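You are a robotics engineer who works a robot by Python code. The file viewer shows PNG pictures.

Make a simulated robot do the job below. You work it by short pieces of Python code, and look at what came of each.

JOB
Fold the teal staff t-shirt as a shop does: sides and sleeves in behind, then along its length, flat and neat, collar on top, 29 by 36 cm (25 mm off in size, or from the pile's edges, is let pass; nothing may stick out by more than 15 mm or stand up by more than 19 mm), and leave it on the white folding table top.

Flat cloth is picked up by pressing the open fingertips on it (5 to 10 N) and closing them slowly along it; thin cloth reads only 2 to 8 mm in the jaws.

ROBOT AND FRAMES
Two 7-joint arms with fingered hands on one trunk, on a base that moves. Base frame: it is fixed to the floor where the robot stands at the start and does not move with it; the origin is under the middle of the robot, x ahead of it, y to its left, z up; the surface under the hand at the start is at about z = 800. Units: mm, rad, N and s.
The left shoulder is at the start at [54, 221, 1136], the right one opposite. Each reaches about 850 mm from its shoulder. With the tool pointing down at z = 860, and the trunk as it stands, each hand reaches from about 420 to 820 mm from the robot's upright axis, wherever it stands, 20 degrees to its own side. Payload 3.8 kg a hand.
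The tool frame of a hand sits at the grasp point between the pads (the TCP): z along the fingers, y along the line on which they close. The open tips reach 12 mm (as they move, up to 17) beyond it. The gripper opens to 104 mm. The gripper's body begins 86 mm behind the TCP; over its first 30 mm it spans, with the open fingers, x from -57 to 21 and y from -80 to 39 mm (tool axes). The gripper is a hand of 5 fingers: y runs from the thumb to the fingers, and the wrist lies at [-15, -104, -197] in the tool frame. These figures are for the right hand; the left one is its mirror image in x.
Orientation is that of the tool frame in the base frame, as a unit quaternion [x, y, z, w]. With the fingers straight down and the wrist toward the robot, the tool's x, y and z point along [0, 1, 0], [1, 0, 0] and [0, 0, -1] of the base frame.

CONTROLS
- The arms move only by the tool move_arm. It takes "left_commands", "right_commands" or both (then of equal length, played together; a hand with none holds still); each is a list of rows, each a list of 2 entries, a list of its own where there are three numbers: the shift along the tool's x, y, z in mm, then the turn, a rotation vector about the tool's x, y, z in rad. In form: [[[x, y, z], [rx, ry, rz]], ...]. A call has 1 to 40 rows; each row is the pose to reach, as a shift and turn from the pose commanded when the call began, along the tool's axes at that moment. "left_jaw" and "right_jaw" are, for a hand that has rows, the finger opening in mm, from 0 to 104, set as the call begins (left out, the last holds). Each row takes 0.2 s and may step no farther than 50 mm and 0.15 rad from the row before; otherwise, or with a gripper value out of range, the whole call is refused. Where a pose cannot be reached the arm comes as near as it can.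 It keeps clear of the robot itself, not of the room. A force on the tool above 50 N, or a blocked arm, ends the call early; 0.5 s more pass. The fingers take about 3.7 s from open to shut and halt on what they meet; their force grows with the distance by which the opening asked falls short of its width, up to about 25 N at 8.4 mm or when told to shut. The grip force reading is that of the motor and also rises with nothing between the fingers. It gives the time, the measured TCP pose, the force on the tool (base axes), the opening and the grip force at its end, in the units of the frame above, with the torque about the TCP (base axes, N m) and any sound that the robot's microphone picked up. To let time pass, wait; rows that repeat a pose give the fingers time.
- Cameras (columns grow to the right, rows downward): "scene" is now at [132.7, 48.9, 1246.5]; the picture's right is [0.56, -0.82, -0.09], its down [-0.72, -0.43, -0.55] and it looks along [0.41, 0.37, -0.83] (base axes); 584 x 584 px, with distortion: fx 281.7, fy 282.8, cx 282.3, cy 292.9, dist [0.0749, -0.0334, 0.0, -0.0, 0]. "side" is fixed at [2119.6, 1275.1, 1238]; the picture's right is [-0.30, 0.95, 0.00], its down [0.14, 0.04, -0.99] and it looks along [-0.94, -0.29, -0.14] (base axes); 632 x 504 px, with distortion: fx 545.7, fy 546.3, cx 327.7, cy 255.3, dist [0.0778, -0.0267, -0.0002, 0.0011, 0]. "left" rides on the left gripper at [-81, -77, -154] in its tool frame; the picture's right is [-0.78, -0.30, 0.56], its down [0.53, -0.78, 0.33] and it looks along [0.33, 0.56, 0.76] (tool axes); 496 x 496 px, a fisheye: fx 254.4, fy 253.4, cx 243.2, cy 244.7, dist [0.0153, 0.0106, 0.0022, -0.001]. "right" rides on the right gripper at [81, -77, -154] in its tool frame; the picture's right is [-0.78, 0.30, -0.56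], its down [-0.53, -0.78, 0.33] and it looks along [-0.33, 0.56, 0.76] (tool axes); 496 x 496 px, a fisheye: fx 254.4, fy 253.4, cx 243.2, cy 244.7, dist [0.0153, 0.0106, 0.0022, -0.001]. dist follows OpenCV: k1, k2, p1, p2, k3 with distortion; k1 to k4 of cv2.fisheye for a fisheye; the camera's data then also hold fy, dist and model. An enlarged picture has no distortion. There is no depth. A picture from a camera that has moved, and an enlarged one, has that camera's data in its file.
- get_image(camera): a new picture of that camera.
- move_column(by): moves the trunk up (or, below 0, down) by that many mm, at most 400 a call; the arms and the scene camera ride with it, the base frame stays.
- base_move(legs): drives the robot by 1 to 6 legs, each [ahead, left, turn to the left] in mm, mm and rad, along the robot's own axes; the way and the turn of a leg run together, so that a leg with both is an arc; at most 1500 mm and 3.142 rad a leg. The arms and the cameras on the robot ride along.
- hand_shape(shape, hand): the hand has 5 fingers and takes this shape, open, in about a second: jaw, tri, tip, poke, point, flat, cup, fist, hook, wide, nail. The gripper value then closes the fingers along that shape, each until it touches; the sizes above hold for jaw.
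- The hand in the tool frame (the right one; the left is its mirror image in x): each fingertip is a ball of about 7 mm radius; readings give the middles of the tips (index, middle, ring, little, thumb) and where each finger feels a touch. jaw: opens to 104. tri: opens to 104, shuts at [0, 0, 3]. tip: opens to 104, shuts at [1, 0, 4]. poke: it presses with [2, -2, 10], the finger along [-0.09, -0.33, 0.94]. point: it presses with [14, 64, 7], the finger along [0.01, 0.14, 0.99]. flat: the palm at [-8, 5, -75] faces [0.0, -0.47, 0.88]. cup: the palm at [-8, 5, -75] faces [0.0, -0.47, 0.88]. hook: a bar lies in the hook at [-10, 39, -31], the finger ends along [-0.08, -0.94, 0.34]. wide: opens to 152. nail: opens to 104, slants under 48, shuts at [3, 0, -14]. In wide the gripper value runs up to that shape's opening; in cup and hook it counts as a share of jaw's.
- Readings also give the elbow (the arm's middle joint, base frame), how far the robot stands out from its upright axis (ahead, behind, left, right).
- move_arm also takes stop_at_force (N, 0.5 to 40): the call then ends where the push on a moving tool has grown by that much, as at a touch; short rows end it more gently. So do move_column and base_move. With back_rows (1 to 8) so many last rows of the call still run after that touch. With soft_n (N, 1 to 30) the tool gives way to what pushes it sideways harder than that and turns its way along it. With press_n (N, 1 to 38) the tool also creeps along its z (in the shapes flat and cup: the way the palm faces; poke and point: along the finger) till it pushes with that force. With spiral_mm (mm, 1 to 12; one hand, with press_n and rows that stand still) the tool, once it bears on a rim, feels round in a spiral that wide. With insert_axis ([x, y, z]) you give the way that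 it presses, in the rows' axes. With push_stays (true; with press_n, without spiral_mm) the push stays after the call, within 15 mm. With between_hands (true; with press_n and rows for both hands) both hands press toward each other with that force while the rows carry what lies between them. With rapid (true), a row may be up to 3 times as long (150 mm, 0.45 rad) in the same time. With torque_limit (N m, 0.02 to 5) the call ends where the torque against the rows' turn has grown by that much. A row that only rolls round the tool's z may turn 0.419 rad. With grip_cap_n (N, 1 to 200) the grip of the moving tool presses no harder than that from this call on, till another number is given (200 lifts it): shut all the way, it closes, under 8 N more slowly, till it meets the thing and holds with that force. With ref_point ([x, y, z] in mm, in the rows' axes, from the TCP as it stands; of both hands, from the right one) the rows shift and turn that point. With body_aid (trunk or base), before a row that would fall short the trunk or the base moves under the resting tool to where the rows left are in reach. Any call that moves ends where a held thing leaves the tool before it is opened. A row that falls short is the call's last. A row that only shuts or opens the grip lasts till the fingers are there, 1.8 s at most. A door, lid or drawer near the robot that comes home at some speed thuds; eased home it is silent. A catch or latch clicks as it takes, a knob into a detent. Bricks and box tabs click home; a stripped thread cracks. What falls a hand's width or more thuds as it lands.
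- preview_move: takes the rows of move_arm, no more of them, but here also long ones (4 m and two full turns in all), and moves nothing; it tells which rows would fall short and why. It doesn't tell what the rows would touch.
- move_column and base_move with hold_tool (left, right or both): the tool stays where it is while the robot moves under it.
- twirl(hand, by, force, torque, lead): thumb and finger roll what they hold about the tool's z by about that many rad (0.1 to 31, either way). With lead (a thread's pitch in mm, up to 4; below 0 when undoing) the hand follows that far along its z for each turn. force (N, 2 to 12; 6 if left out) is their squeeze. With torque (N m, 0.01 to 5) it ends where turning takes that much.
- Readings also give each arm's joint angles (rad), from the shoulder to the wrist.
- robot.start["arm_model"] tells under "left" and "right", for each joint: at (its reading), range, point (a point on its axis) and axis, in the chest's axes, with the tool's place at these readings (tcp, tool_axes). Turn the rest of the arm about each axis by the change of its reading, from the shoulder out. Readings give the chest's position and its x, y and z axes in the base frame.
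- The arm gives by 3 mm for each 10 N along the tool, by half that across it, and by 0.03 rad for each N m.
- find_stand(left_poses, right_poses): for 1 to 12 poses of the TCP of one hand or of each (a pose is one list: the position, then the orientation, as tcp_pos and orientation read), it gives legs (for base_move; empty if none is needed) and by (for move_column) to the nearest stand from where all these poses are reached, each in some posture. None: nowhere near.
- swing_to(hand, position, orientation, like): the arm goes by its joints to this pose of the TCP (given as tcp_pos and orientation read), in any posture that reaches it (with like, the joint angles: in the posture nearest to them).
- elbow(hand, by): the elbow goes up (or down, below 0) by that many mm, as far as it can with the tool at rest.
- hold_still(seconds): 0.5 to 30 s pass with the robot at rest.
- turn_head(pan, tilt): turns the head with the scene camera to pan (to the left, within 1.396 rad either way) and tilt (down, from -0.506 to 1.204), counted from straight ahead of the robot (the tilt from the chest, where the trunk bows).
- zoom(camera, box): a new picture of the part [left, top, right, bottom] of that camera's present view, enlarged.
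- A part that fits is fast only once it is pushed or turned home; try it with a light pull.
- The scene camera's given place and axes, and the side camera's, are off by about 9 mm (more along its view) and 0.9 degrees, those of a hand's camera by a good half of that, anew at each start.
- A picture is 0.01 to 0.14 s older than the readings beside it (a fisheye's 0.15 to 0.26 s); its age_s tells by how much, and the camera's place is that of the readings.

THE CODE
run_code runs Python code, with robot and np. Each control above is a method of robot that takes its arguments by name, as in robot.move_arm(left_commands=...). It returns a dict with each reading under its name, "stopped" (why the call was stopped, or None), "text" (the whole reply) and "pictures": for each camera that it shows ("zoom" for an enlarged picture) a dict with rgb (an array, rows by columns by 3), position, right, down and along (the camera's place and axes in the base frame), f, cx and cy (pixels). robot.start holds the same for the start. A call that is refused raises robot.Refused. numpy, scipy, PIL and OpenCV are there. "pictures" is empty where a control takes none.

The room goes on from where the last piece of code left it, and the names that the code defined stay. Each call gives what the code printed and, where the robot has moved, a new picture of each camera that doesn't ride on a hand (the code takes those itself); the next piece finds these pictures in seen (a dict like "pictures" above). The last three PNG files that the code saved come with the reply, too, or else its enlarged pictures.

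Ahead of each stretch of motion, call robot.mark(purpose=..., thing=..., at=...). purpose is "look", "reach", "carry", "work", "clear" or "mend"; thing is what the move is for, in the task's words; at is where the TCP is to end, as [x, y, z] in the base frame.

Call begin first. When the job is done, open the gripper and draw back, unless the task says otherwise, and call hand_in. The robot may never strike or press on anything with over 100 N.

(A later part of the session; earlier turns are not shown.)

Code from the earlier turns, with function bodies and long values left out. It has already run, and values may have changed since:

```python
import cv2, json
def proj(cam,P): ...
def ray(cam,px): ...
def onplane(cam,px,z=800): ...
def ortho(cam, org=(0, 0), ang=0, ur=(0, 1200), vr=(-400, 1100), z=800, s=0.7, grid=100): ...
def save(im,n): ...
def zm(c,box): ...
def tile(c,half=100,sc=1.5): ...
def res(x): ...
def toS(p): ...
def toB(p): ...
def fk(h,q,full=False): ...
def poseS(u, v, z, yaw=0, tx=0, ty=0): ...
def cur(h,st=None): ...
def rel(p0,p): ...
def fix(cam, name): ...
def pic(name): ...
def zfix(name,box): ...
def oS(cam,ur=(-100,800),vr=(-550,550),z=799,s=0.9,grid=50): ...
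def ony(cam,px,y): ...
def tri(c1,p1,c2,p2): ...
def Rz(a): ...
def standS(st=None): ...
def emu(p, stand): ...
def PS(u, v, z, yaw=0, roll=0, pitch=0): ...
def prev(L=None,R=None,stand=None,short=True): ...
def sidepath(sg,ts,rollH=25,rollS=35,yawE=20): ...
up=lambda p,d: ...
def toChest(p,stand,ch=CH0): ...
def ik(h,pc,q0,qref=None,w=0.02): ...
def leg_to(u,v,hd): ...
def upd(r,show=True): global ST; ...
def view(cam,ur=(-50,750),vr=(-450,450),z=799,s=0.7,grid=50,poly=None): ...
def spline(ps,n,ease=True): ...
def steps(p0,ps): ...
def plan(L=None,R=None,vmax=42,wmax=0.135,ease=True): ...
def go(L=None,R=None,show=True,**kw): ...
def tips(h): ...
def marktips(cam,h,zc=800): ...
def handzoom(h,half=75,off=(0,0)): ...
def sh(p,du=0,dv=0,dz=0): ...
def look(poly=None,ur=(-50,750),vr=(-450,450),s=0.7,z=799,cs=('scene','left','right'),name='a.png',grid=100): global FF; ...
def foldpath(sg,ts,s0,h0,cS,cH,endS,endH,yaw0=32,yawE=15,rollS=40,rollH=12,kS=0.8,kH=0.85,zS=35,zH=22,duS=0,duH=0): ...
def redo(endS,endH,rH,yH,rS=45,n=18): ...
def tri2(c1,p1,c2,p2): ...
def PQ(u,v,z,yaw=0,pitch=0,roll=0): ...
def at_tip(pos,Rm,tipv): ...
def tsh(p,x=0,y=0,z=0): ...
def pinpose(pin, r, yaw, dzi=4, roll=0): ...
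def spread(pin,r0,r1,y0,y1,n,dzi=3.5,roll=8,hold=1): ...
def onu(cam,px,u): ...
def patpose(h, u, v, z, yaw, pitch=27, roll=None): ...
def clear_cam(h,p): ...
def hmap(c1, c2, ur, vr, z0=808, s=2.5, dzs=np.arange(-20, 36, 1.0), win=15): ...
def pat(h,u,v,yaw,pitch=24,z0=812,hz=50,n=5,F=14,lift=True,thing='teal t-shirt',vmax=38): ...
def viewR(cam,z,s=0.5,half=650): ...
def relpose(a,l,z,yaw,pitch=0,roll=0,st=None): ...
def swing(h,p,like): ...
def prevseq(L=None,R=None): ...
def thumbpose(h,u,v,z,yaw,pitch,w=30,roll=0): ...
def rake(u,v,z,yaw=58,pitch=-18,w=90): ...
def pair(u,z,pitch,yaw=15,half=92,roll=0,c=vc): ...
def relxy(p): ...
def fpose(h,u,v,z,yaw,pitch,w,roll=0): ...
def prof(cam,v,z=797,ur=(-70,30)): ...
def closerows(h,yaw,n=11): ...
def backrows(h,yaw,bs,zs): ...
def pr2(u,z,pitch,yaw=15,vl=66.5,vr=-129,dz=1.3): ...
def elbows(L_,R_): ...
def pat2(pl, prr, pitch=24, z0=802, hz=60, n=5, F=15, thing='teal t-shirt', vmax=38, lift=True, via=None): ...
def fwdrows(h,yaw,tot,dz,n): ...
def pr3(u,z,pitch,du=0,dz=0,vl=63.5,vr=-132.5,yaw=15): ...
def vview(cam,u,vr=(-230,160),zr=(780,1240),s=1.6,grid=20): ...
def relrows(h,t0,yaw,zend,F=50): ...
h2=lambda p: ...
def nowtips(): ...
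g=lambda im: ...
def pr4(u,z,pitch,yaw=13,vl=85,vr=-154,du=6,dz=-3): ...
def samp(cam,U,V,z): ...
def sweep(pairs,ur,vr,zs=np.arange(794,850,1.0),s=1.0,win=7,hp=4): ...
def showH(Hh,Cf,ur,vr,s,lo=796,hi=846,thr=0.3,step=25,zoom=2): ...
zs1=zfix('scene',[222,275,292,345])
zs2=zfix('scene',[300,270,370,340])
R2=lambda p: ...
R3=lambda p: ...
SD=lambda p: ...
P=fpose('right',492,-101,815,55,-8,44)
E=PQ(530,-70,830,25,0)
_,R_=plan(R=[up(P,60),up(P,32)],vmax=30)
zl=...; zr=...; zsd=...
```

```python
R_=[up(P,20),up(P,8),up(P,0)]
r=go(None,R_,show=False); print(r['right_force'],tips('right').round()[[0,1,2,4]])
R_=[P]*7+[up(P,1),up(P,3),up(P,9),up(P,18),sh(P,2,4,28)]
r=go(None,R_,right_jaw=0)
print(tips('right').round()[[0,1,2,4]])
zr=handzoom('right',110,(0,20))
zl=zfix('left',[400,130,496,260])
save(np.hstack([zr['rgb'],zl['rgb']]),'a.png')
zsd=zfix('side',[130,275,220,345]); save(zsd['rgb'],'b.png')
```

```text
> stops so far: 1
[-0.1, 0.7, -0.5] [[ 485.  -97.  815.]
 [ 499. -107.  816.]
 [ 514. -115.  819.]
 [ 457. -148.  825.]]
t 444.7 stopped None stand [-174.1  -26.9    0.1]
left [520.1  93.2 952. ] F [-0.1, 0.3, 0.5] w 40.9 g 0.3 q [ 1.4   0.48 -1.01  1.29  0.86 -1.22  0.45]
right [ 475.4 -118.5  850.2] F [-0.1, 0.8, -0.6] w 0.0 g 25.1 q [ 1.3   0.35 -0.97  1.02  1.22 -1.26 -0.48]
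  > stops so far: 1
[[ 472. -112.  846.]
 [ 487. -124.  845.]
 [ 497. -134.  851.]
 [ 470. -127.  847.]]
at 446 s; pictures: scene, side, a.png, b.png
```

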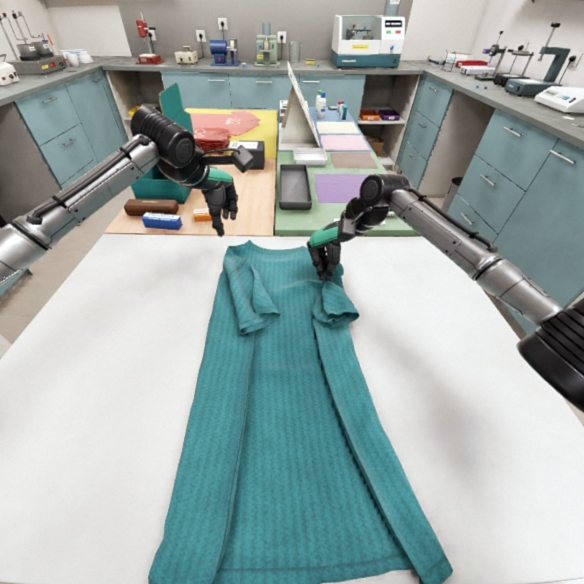

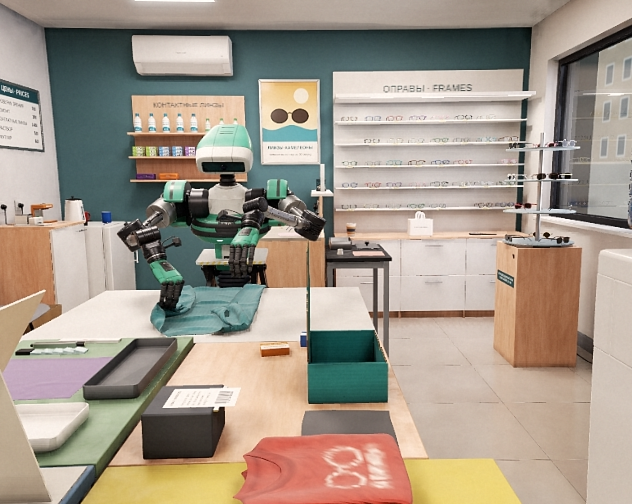

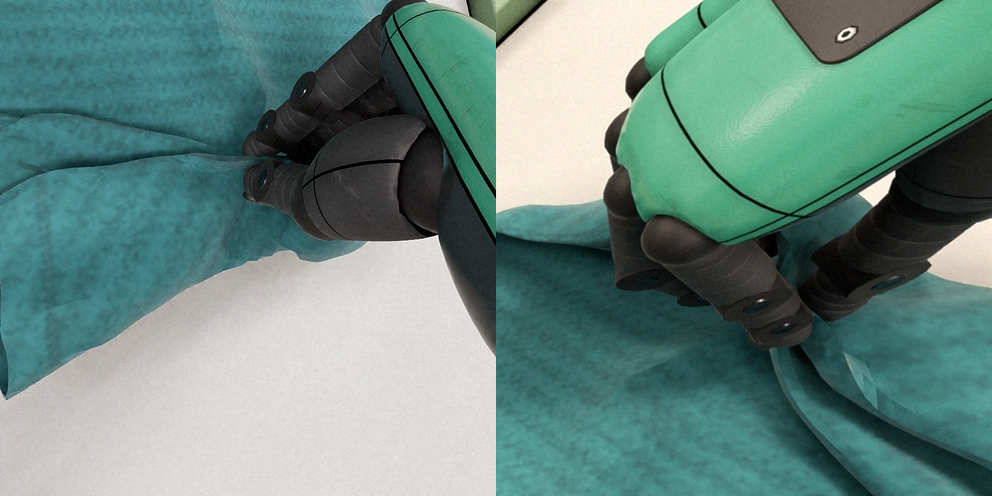

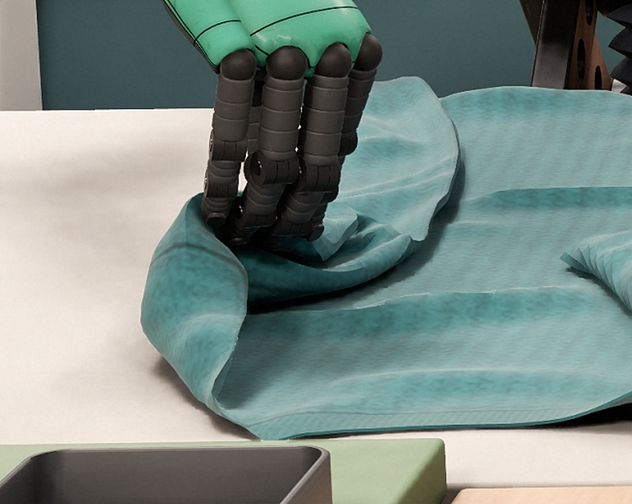

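```python
E=PQ(520,-62,834,32,0)
_,R_=plan(R=[PQ(500,-95,850,45,-4),E],vmax=14)
print(prev(None,R_))
r=go(None,R_)
zsc=zfix('scene',[200,215,380,395])
save(np.hstack([view(c,(280,700),(-230,170),812,1.45,20) for c in (zsc,pic('left'),pic('right'))]),'a.png')
zsd=zfix('side',[130,275,240,345]); save(cv2.resize(zsd['rgb'],None,fx=1.5,fy=1.5),'b.png')
```

```text
every row is in reach
t 448.0 stopped None stand [-174.1  -26.9    0.1]
left [520.1  92.8 952.1] F [-0.1, 0.1, 0.4] w 40.9 g 0.1 q [ 1.4   0.48 -1.01  1.29  0.86 -1.22  0.45]
right [519.9 -62.  834.6] F [-0.3, -0.1, -0.6] w 0.0 g 25.4 q [ 1.29  0.24 -1.04  0.97  0.96 -0.99  0.04]
  > stops so far: 1
at 448 s; pictures: scene, side, a.png, b.png
```

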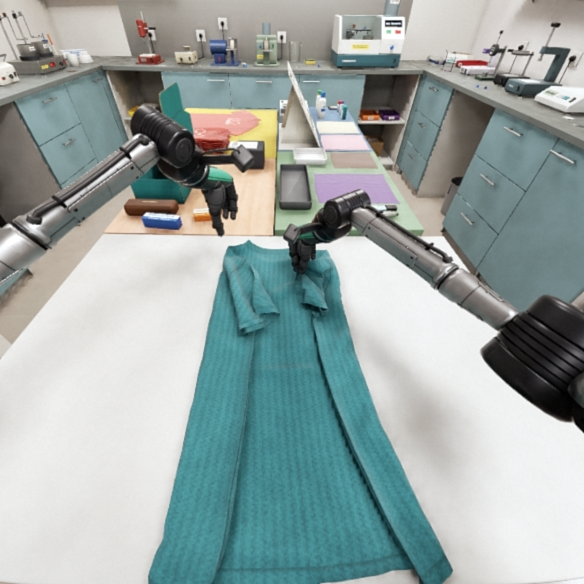

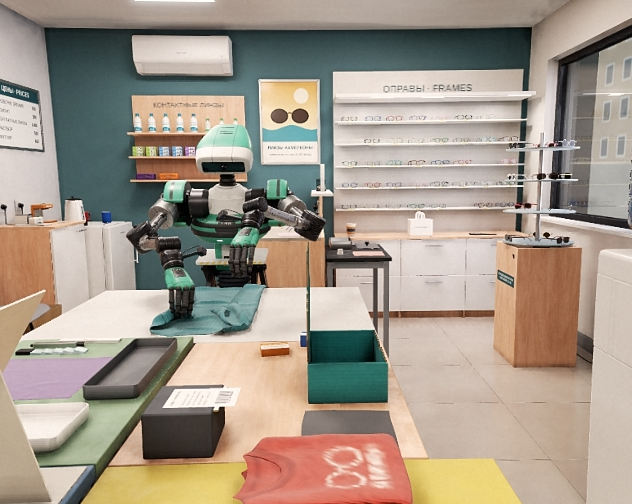

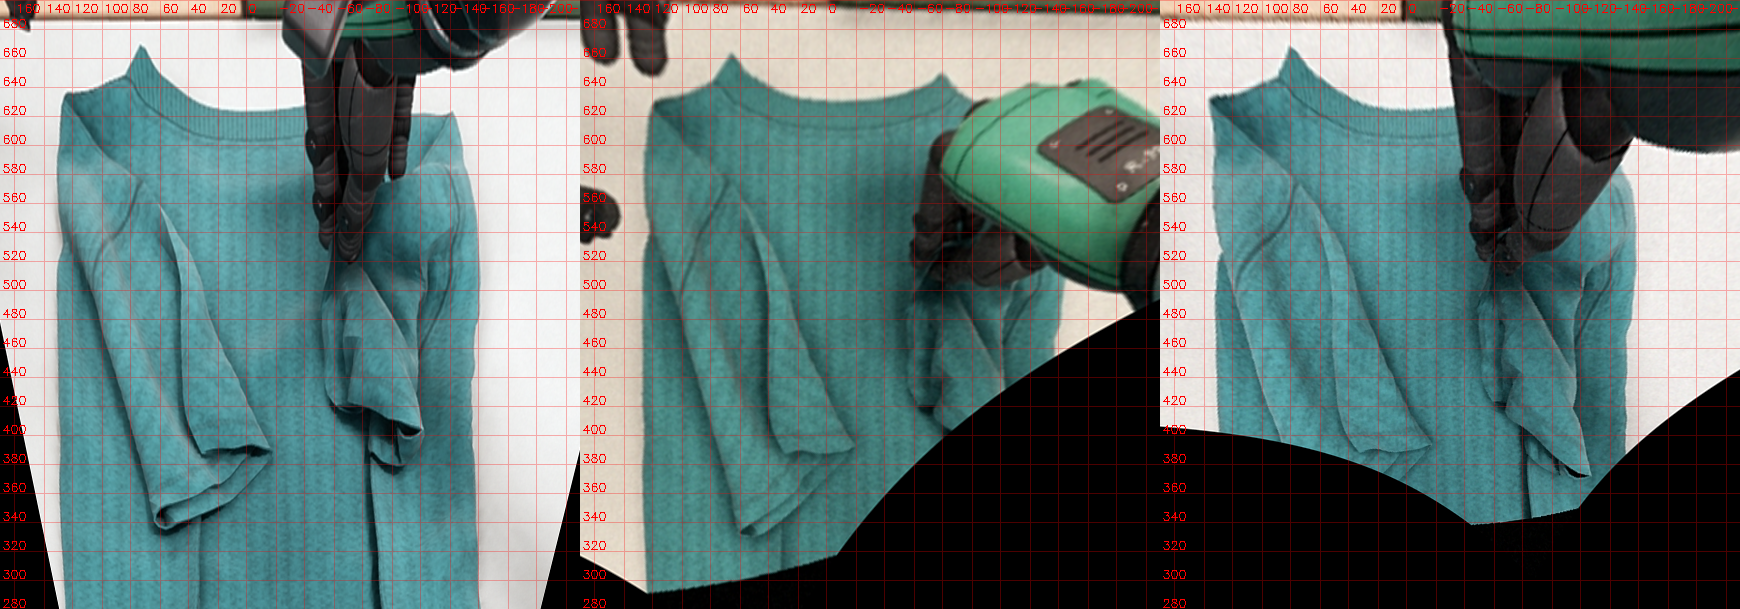

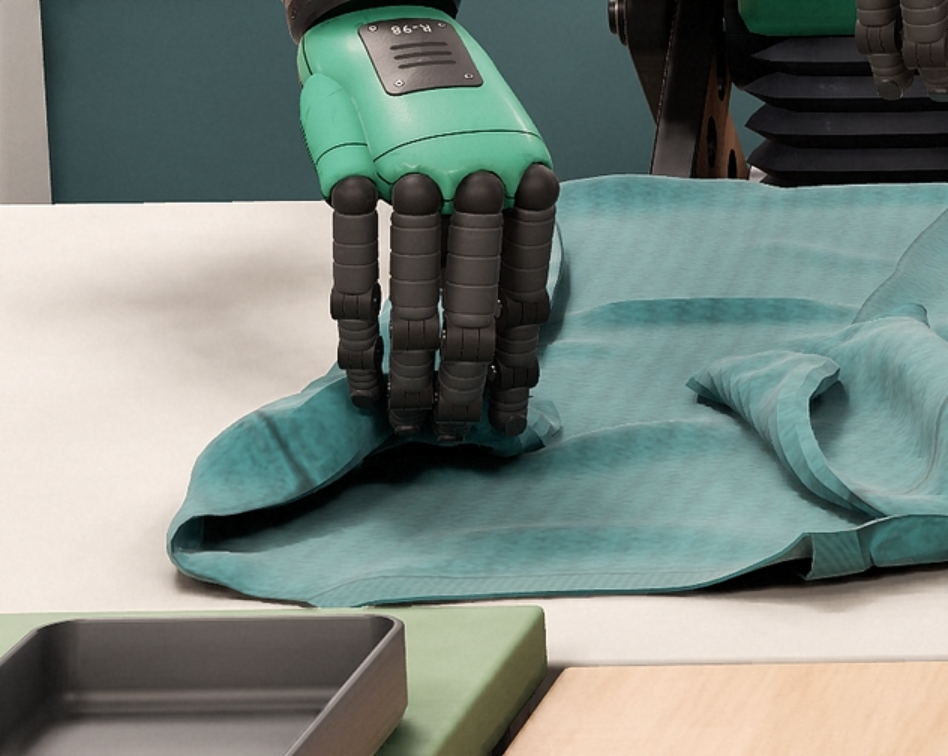

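```python
b=cur('right'); dd=np.array([np.cos(np.radians(32)),np.sin(np.radians(32))])
fw=[(1,-3),(3,-6),(6,-8),(9,-8),(12,-8),(16,-8),(20,-6),(23,4),(22,26),(14,56)]
R_=[sh(b,f*dd[0],f*dd[1],z) for f,z in fw]
Q=PQ(490,-150,958,13,3)
R_+=spline([R_[-1],Q],5)
pv=prev(None,R_); print(pv)
if 'every row' in pv:
    robot.mark(purpose='clear',thing='right sleeve of the teal t-shirt',at=[float(x) for x in Q[0]])
    r=go(None,R_,right_jaw=40)
    zsc=zfix('scene',[200,215,380,395])
    save(np.hstack([view(c,(280,700),(-230,170),812,1.45,20) for c in (zsc,pic('left'),pic('right'))]),'a.png')
    zsd=zfix('side',[140,290,260,340]); save(cv2.resize(zsd['rgb'],None,fx=2,fy=2,interpolation=cv2.INTER_CUBIC)[200:800],'b.png')
    zs2=zfix('scene',[275,245,360,330]); zr=zfix('right',[30,190,240,420])
    save(np.hstack([zs2['rgb'],cv2.resize(zr['rgb'],(584,584))]),'c.png')
```

```text
every row is in reach
t 451.6 stopped None stand [-174.1  -26.9    0.1]
left [520.1  93.  952. ] F [-0.1, 0.1, 0.4] w 40.9 g 0.0 q [ 1.4   0.48 -1.01  1.29  0.86 -1.22  0.45]
right [ 490.6 -149.9  957.8] F [-0.1, 0.6, -0.6] w 39.9 g 0.0 q [ 1.35  0.55 -0.96  1.45  0.85 -1.29  0.5 ]
  > stops so far: 1
at 452 s; pictures: scene, side, a.png, b.png, c.png
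```

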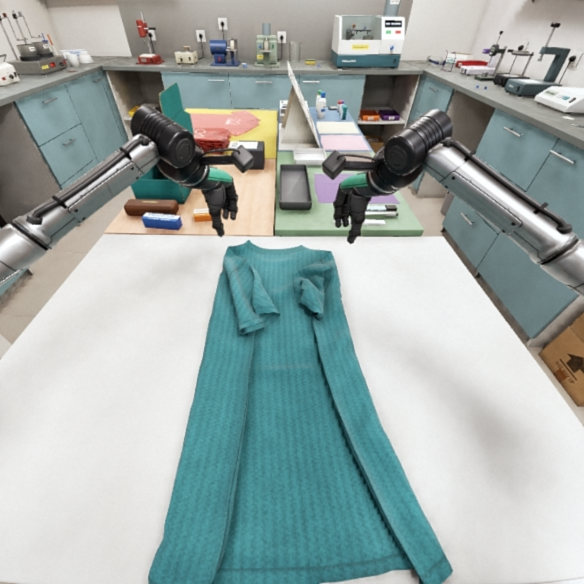

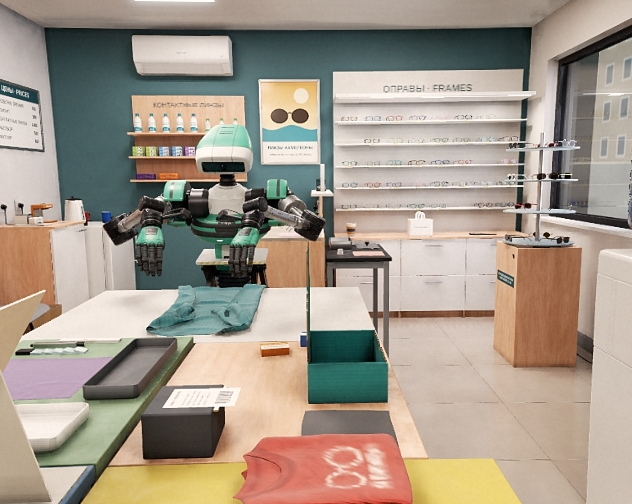

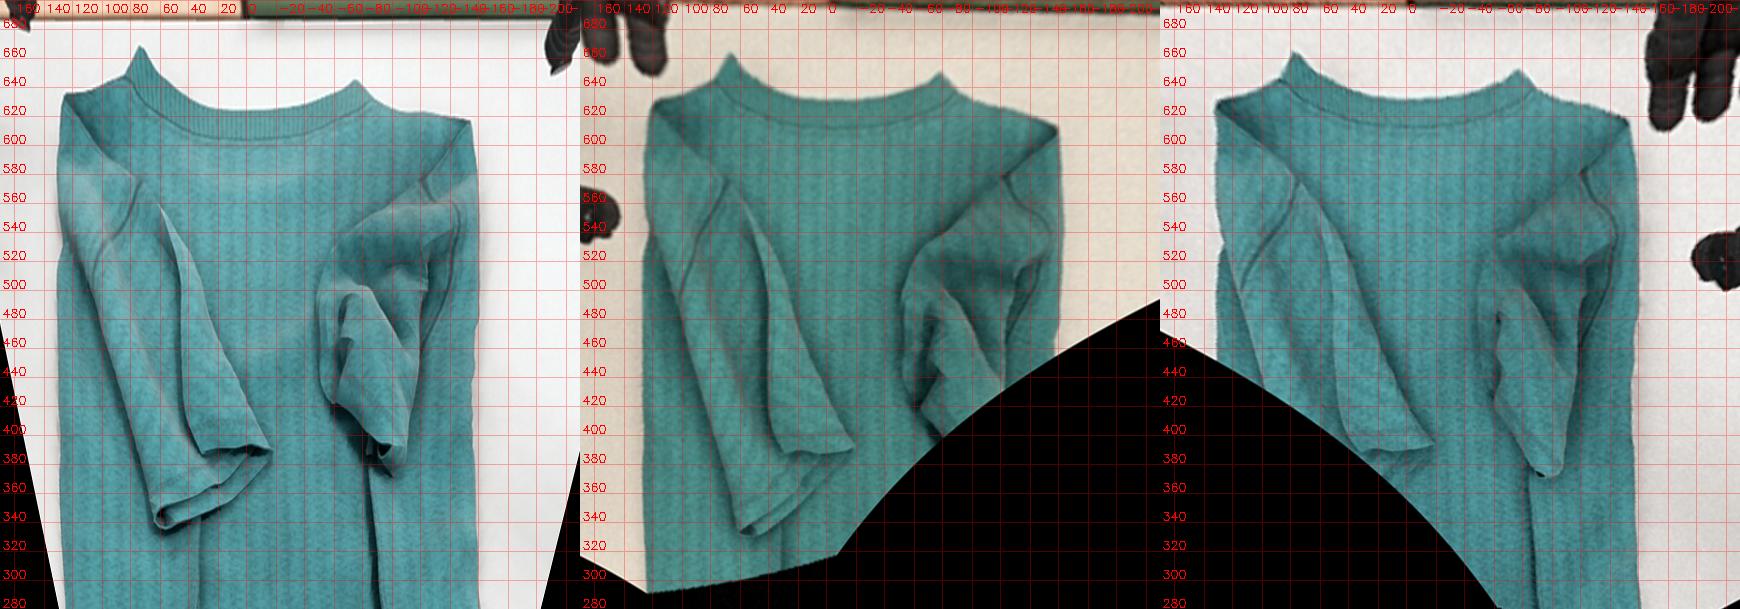

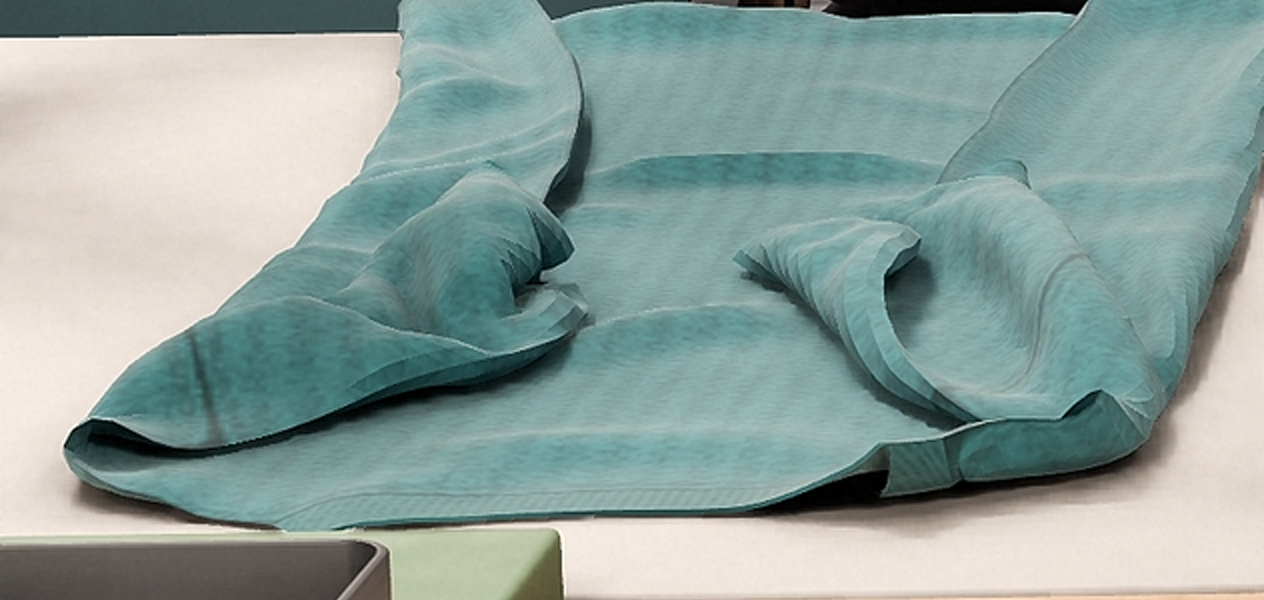

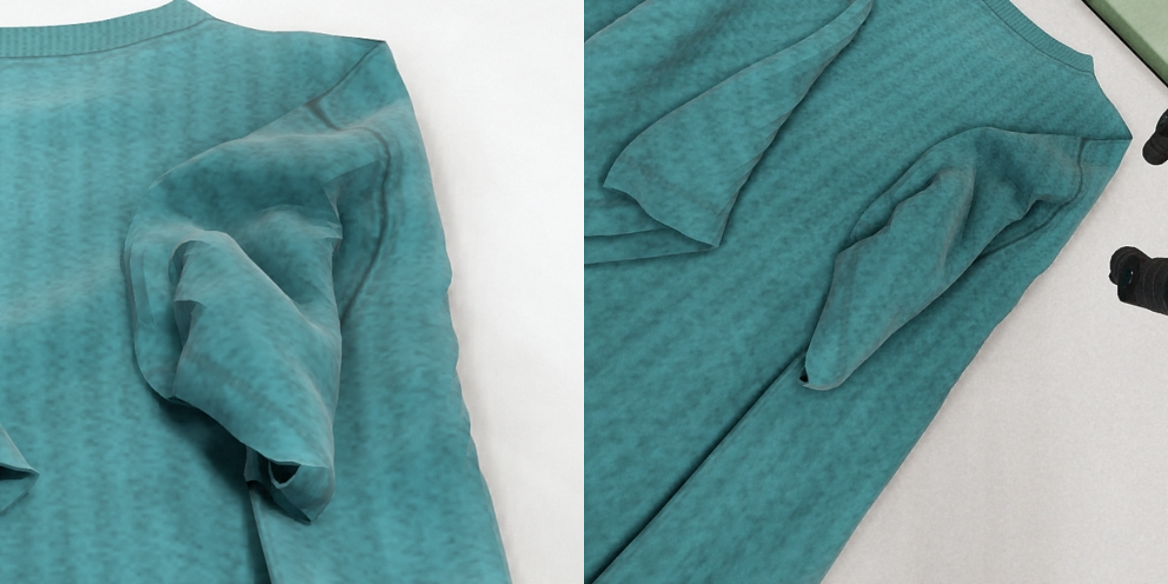

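```python
zs2=zfix('scene',[285,268,337,320]); zr=zfix('right',[70,290,170,390]); zl=zfix('left',[430,250,496,330]); zsd=zfix('side',[172,295,204,325])
save(np.hstack([zs2['rgb'],cv2.resize(zr['rgb'],(584,584))]),'a.png')
save(np.hstack([cv2.resize(zl['rgb'],(504,504)),zsd['rgb']]),'b.png')
```

```text
at 452 s; pictures: a.png, b.png
```

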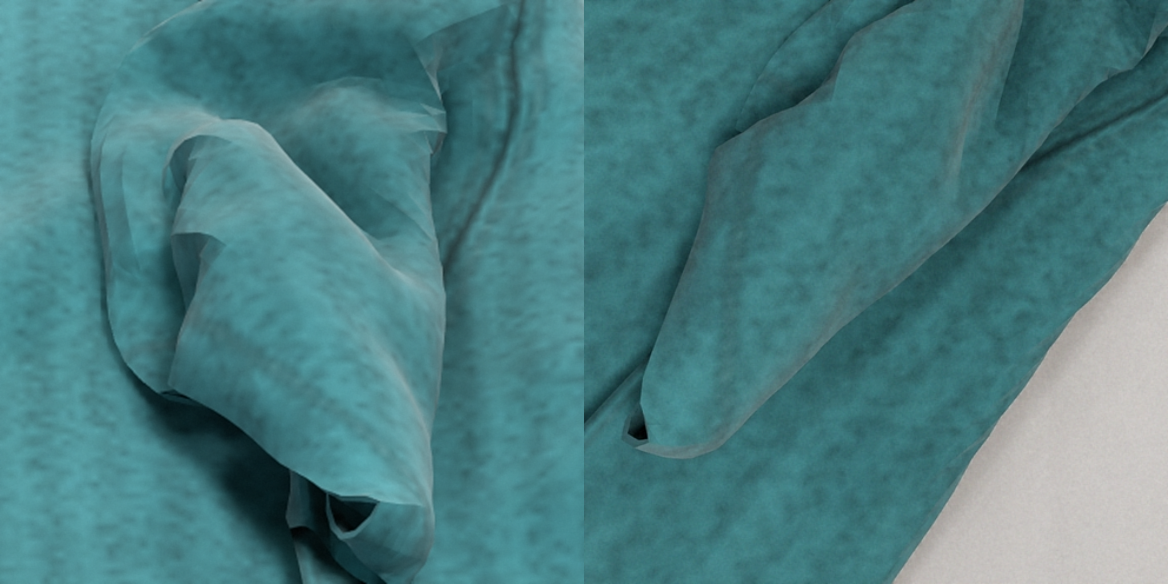

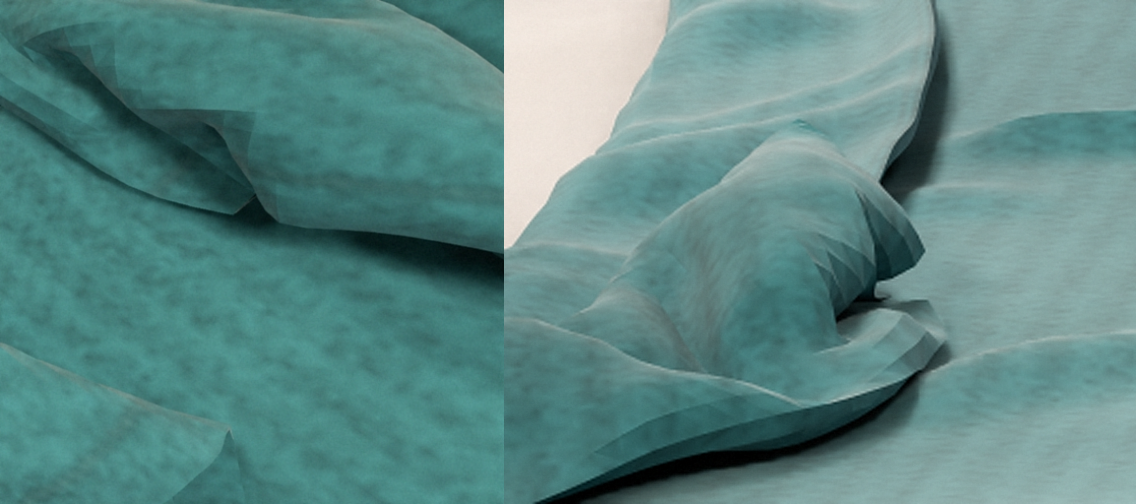

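```python
robot.mark(purpose='mend',thing='right flap at the hem of the teal t-shirt',at=[float(x) for x in toB([5,-188,815])])
r=upd(robot.base_move(legs=[leg_to(-480,-30,0)]))
zsc=zfix('scene',[300,305,400,385]); 
zsd=zfix('side',[150,275,215,305])
save(np.hstack([view(zsc,(-40,120),(-240,-100),808,3.6,10),cv2.resize(zsd['rgb'],(722,576))]),'a.png')
T=thumbpose('right',-32,-192,822,5,28,w=30)
_,R_=plan(R=[sh(T,25,0,75),T],vmax=36)
print(len(R_),prev(None,R_)); elbows([],R_[::3])
```

```text
t 454.0 stopped None stand [-475.4  -27.4    0.1]
left [214.6  90.2 952.9] F [-0.1, -0.1, 0.6] w 40.9 g 0.1 q [ 1.4   0.48 -1.01  1.28  0.87 -1.22  0.45]
right [ 185.6 -152.6  958.8] F [-0.4, 0.8, -0.6] w 39.9 g 0.0 q [ 1.35  0.55 -0.96  1.45  0.85 -1.3   0.5 ]
10 every row is in reach
left elbow z []
right elbow z [1046. 1033. 1035. 1016.]
at 454 s; pictures: scene, side, a.png
```

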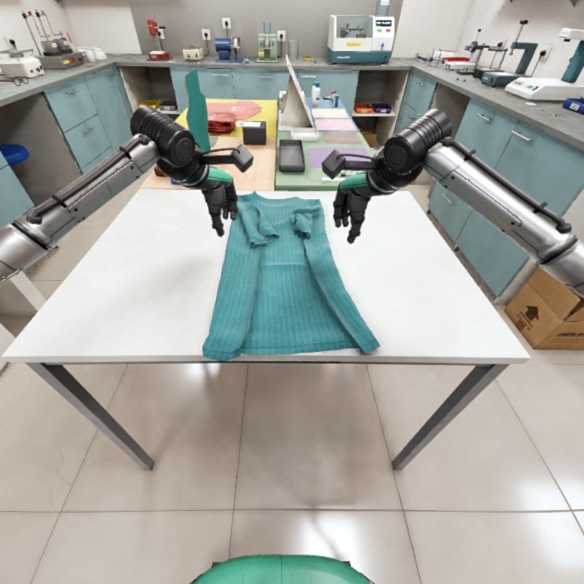

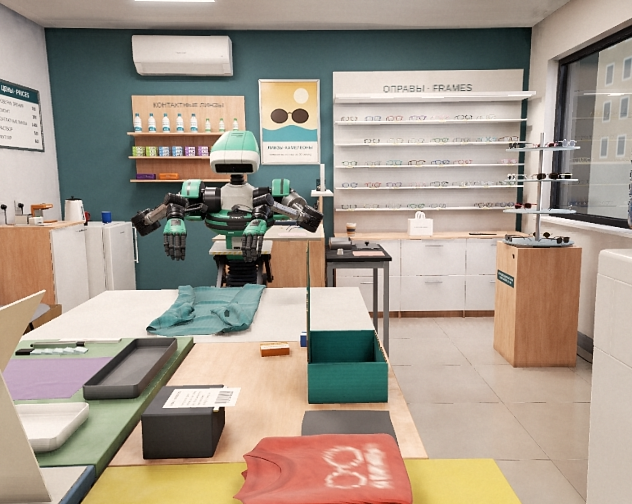

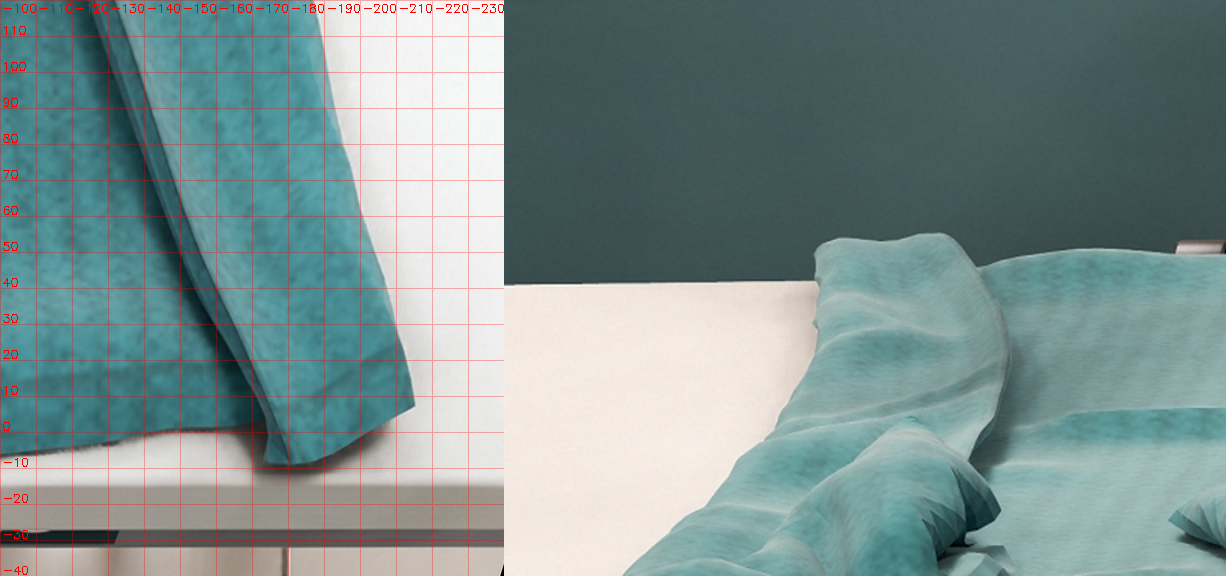

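```python
T=thumbpose('right',-30,-186,806,8,28,w=32)
_,R_=plan(R=[sh(T,25,0,80),sh(T,2,0,20),T],vmax=34)
pv=prev(None,R_); print(pv)
if 'every row' in pv:
    r=go(None,R_,right_jaw=32)
    print(tips('right').round()[[0,1,2,4]])
    zr=handzoom('right',65,(-5,-3))
    save(cv2.resize(g(marktips(zr,'right',808)),None,fx=2,fy=2,interpolation=cv2.INTER_CUBIC),'a.png')
    zsc=zfix('scene',[335,325,395,385]); save(zsc['rgb'],'b.png')
```

```text
every row is in reach
t 456.6 stopped None stand [-475.   -27.5    0.1]
left [215.7  89.8 952. ] F [0.1, 0.2, 0.4] w 40.9 g 0.0 q [ 1.4   0.48 -1.01  1.28  0.87 -1.22  0.45]
right [  -9.6 -183.7  818.7] F [-0.5, 0.2, 0.0] w 31.5 g 0.1 q [ 0.52  1.13 -1.03  2.34 -0.26 -0.98  1.41]
  > stops so far: 1
[[  11. -174.  826.]
 [  14. -192.  826.]
 [  14. -208.  830.]
 [ -30. -186.  805.]]
at 457 s; pictures: scene, side, a.png, b.png
```

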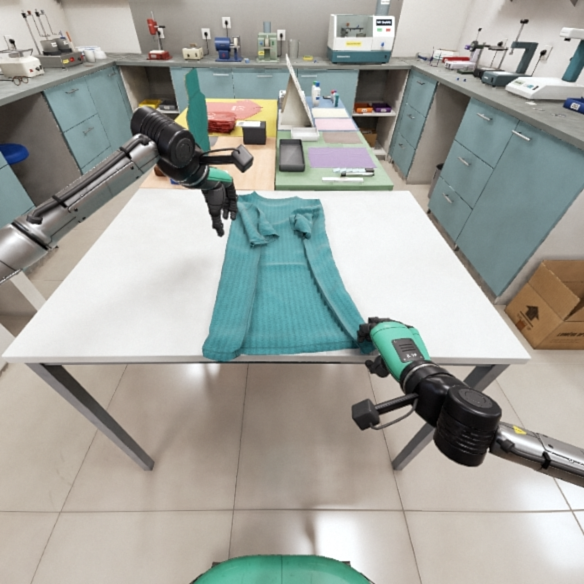

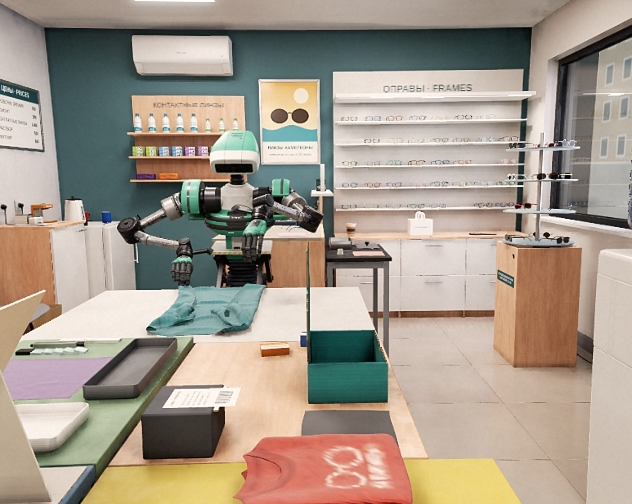

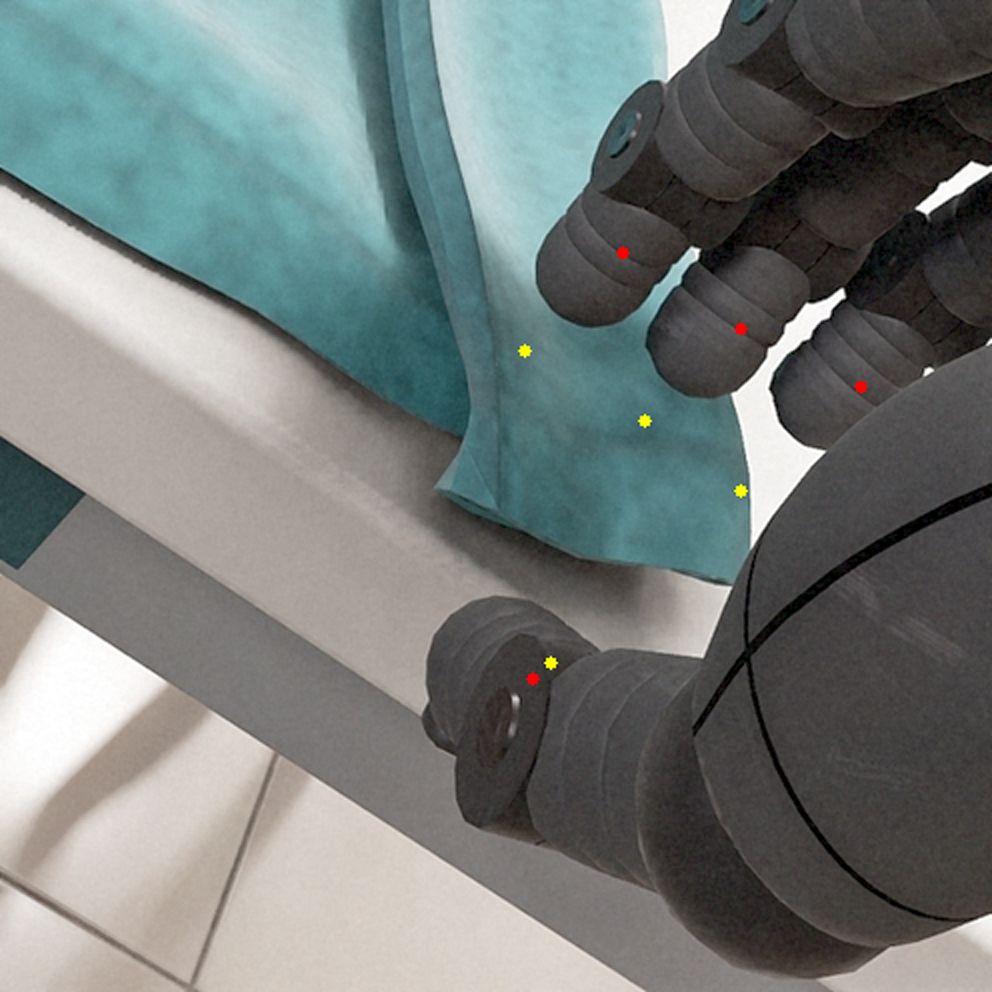

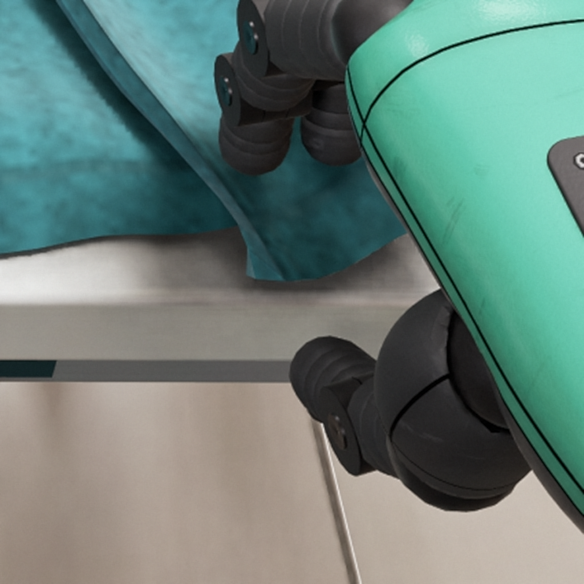

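```python
zr2=handzoom('right',95,(-25,-40)); zs3=zfix('scene',[325,300,395,370])
rows=[]
for c in (zr2,zs3):
    rows.append(np.hstack([g(view(c,(-20,110),(-220,-120),z,3.6,10)) for z in (804,810,816,822)]))
save(np.vstack(rows),'a.png'); print(toS(zr2['position']))
print(tri2(zr,(435/2,488/2),zsc,(247,277)))
```

```text
[-156.46 -122.74  920.72]
(array([   2.4, -177.1,  791.4]), np.float64(2.9))
at 457 s; pictures: a.png
```

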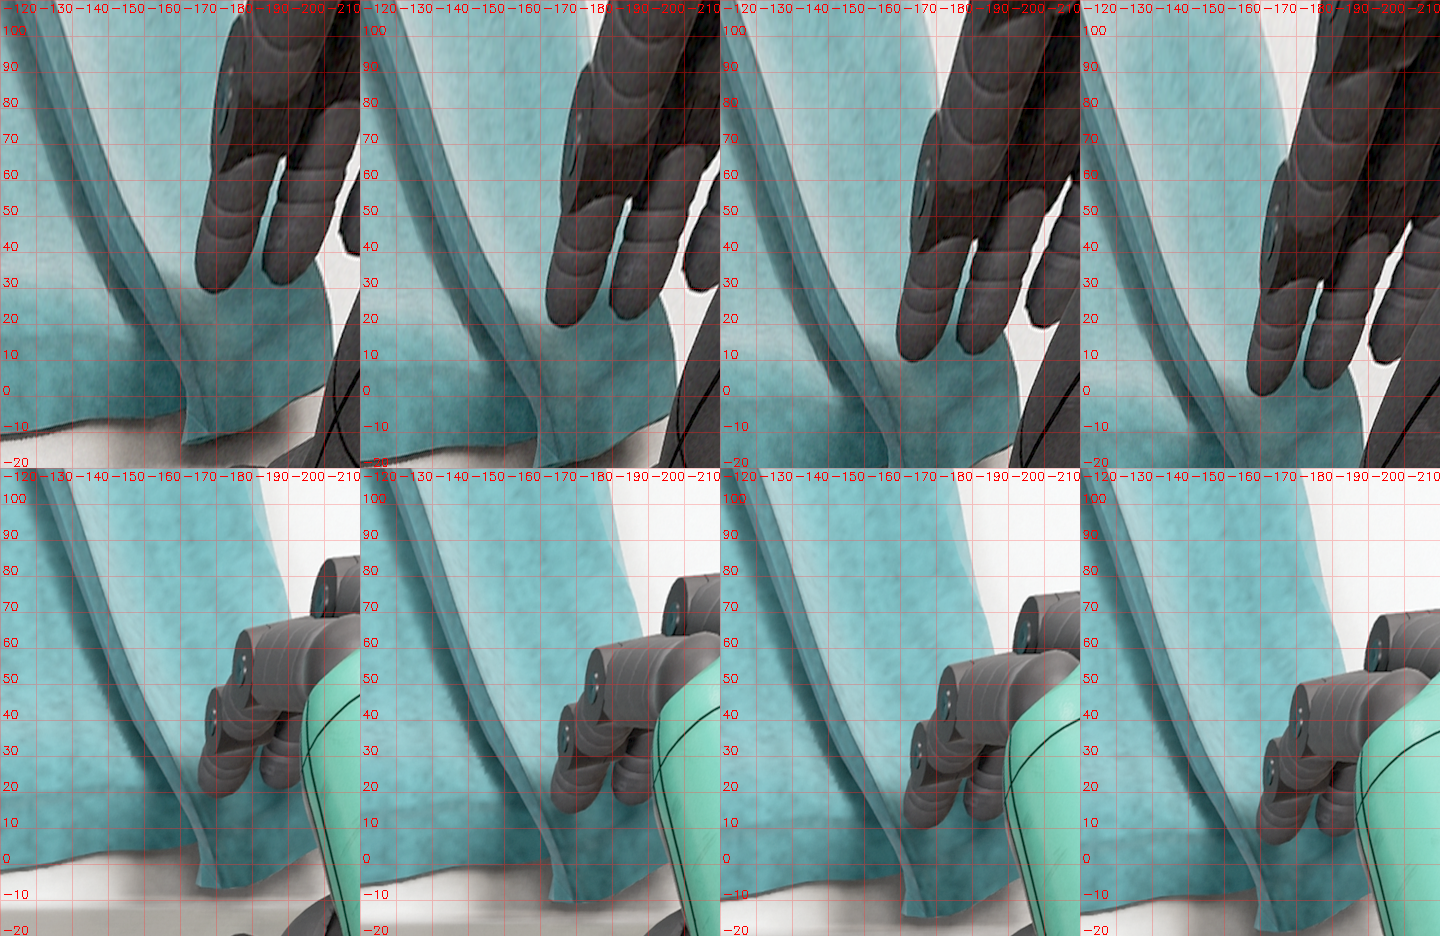

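```python
T=thumbpose('right',42,-178,812,100,2,w=34)
print([toS(T[0]+T[1]@np.array(t)).round() for t in ([6,24,3],[-11,24,4],[-28,25,0],[-43,24,-16])])
b=cur('right')
_,R_=plan(R=[PQ(-4,-180,852,25,22),PQ(25,-162,868,80,5),up(T,22)],vmax=34)
pv=prev(None,R_+[T,PQ(50,-120,870,90,0),PQ(55,-85,822,80,0)]); print(len(R_),pv); elbows([],R_[::3])
if 'every row' in pv:
    robot.mark(purpose='mend',thing='right flap at the hem of the teal t-shirt',at=[float(x) for x in T[0]])
    r=go(None,R_+[up(T,9),up(T,1)],right_jaw=34)
    print(tips('right').round()[[0,1,2,4]])
    zr=handzoom('right',65,(-5,0))
    save(cv2.resize(g(marktips(zr,'right',808)),None,fx=2,fy=2,interpolation=cv2.INTER_CUBIC),'a.png')
    zsc=zfix('scene',[325,305,395,375]); save(g(zsc['rgb']),'b.png')
```

```text
[array([  28., -131.,  813.]), array([  44., -128.,  812.]), array([  61., -124.,  816.]), array([  76., -123.,  832.])]
17 every row is in reach
left elbow z []
right elbow z [1016. 1055. 1068. 1047. 1035. 1026.]
t 460.8 stopped None stand [-475.   -27.5    0.1]
left [215.7  89.9 951.9] F [-0.1, 0.3, 0.3] w 40.9 g 0.0 q [ 1.4   0.48 -1.01  1.28  0.87 -1.22  0.45]
right [  38.3 -152.8  817.6] F [-0.4, 0.6, 0.0] w 33.2 g 0.0 q [ 1.26  0.76 -1.24  1.43  1.88 -1.24 -1.24]
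  > stops so far: 1
[[  28. -130.  815.]
 [  45. -127.  814.]
 [  61. -124.  818.]
 [  42. -178.  814.]]
at 461 s; pictures: scene, side, a.png, b.png
```

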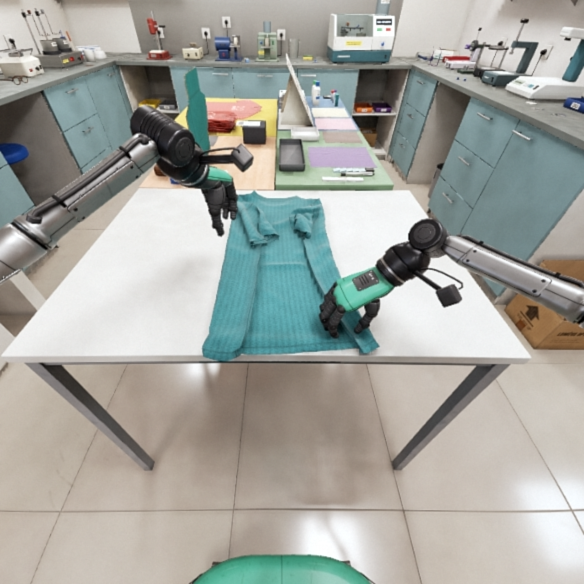

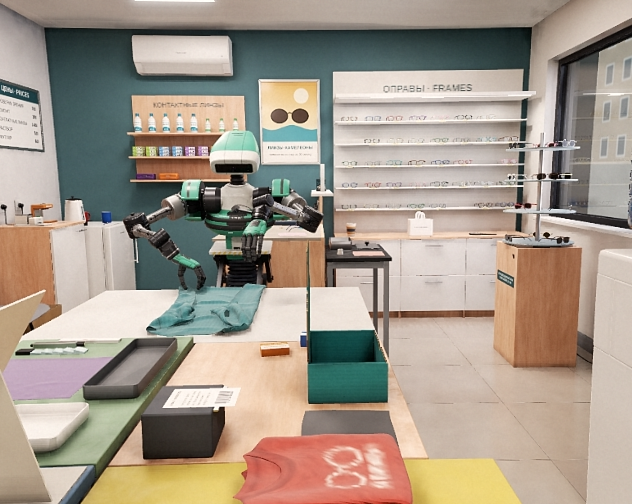

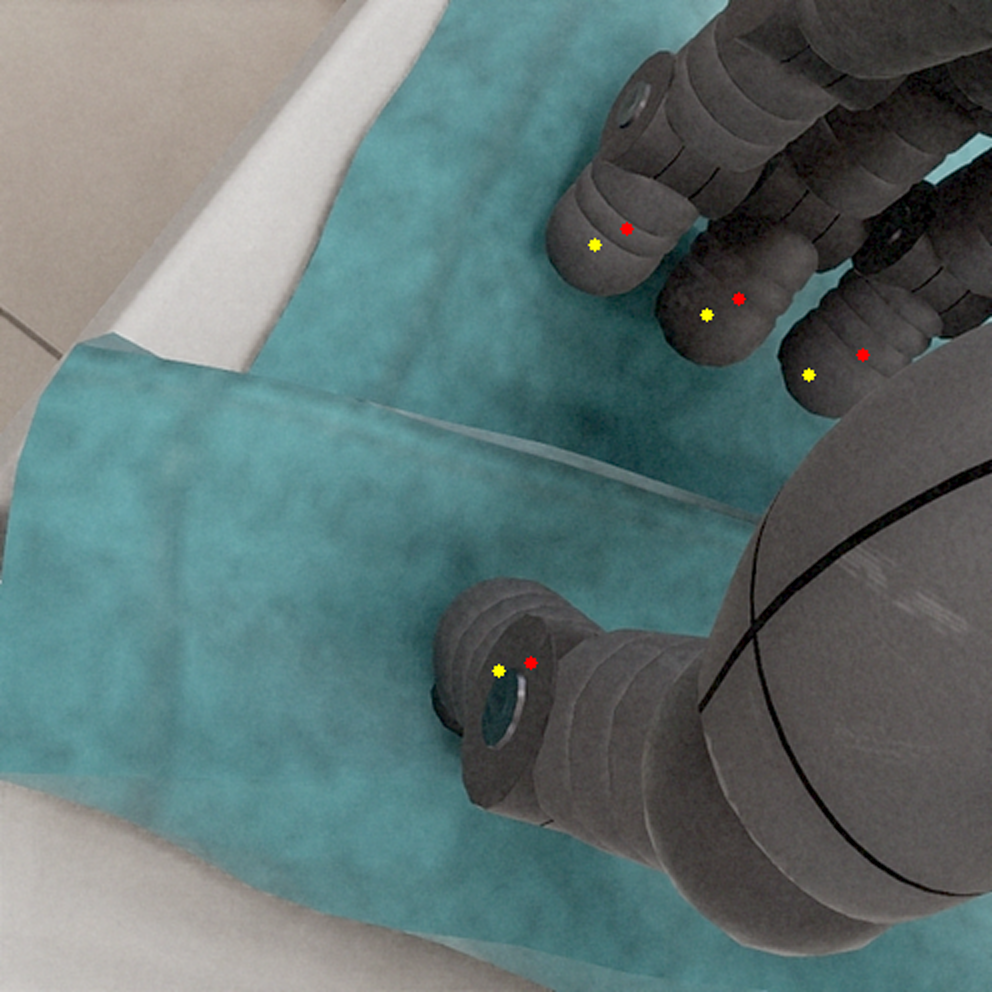

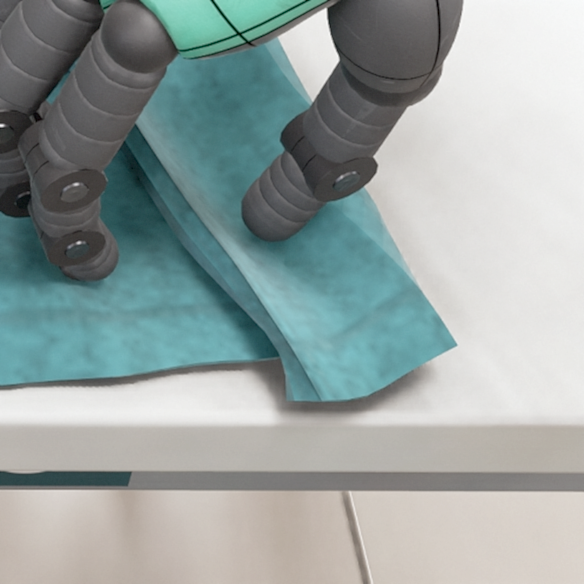

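```python
bs=[1.5,4,6.8,9.6,12.4,14.5,15,15,15,15,14,11,6]; zs=[-1,-1.3,-1.3,-1.3,-1.3,-1.3,-1.3,-1.3,0,4,11,20,30]
R_=backrows('right',100,bs,zs)
r=go(None,R_,right_jaw=0)
print(tips('right').round()[[0,1,2,4]])
zr=handzoom('right',80,(-5,5)); zsc=zfix('scene',[315,300,395,380]); zsd=zfix('side',[160,270,220,305])
save(np.hstack([cv2.resize(g(zr['rgb']),(584,584)),g(zsc['rgb'])]),'a.png'); save(zsd['rgb'],'b.png')
```

```text
t 463.8 stopped None stand [-475.   -27.5    0.1]
left [215.6  90.  952. ] F [-0.1, 0.1, 0.4] w 40.9 g 0.0 q [ 1.4   0.48 -1.01  1.28  0.87 -1.22  0.45]
right [  38.8 -159.   847.2] F [0.0, 0.4, -0.9] w 0.0 g 24.8 q [ 1.29  0.78 -1.21  1.46  1.89 -1.3  -1.21]
  > stops so far: 1
[[  32. -159.  844.]
 [  48. -157.  842.]
 [  66. -154.  847.]
 [  40. -165.  844.]]
at 464 s; pictures: scene, side, a.png, b.png
```

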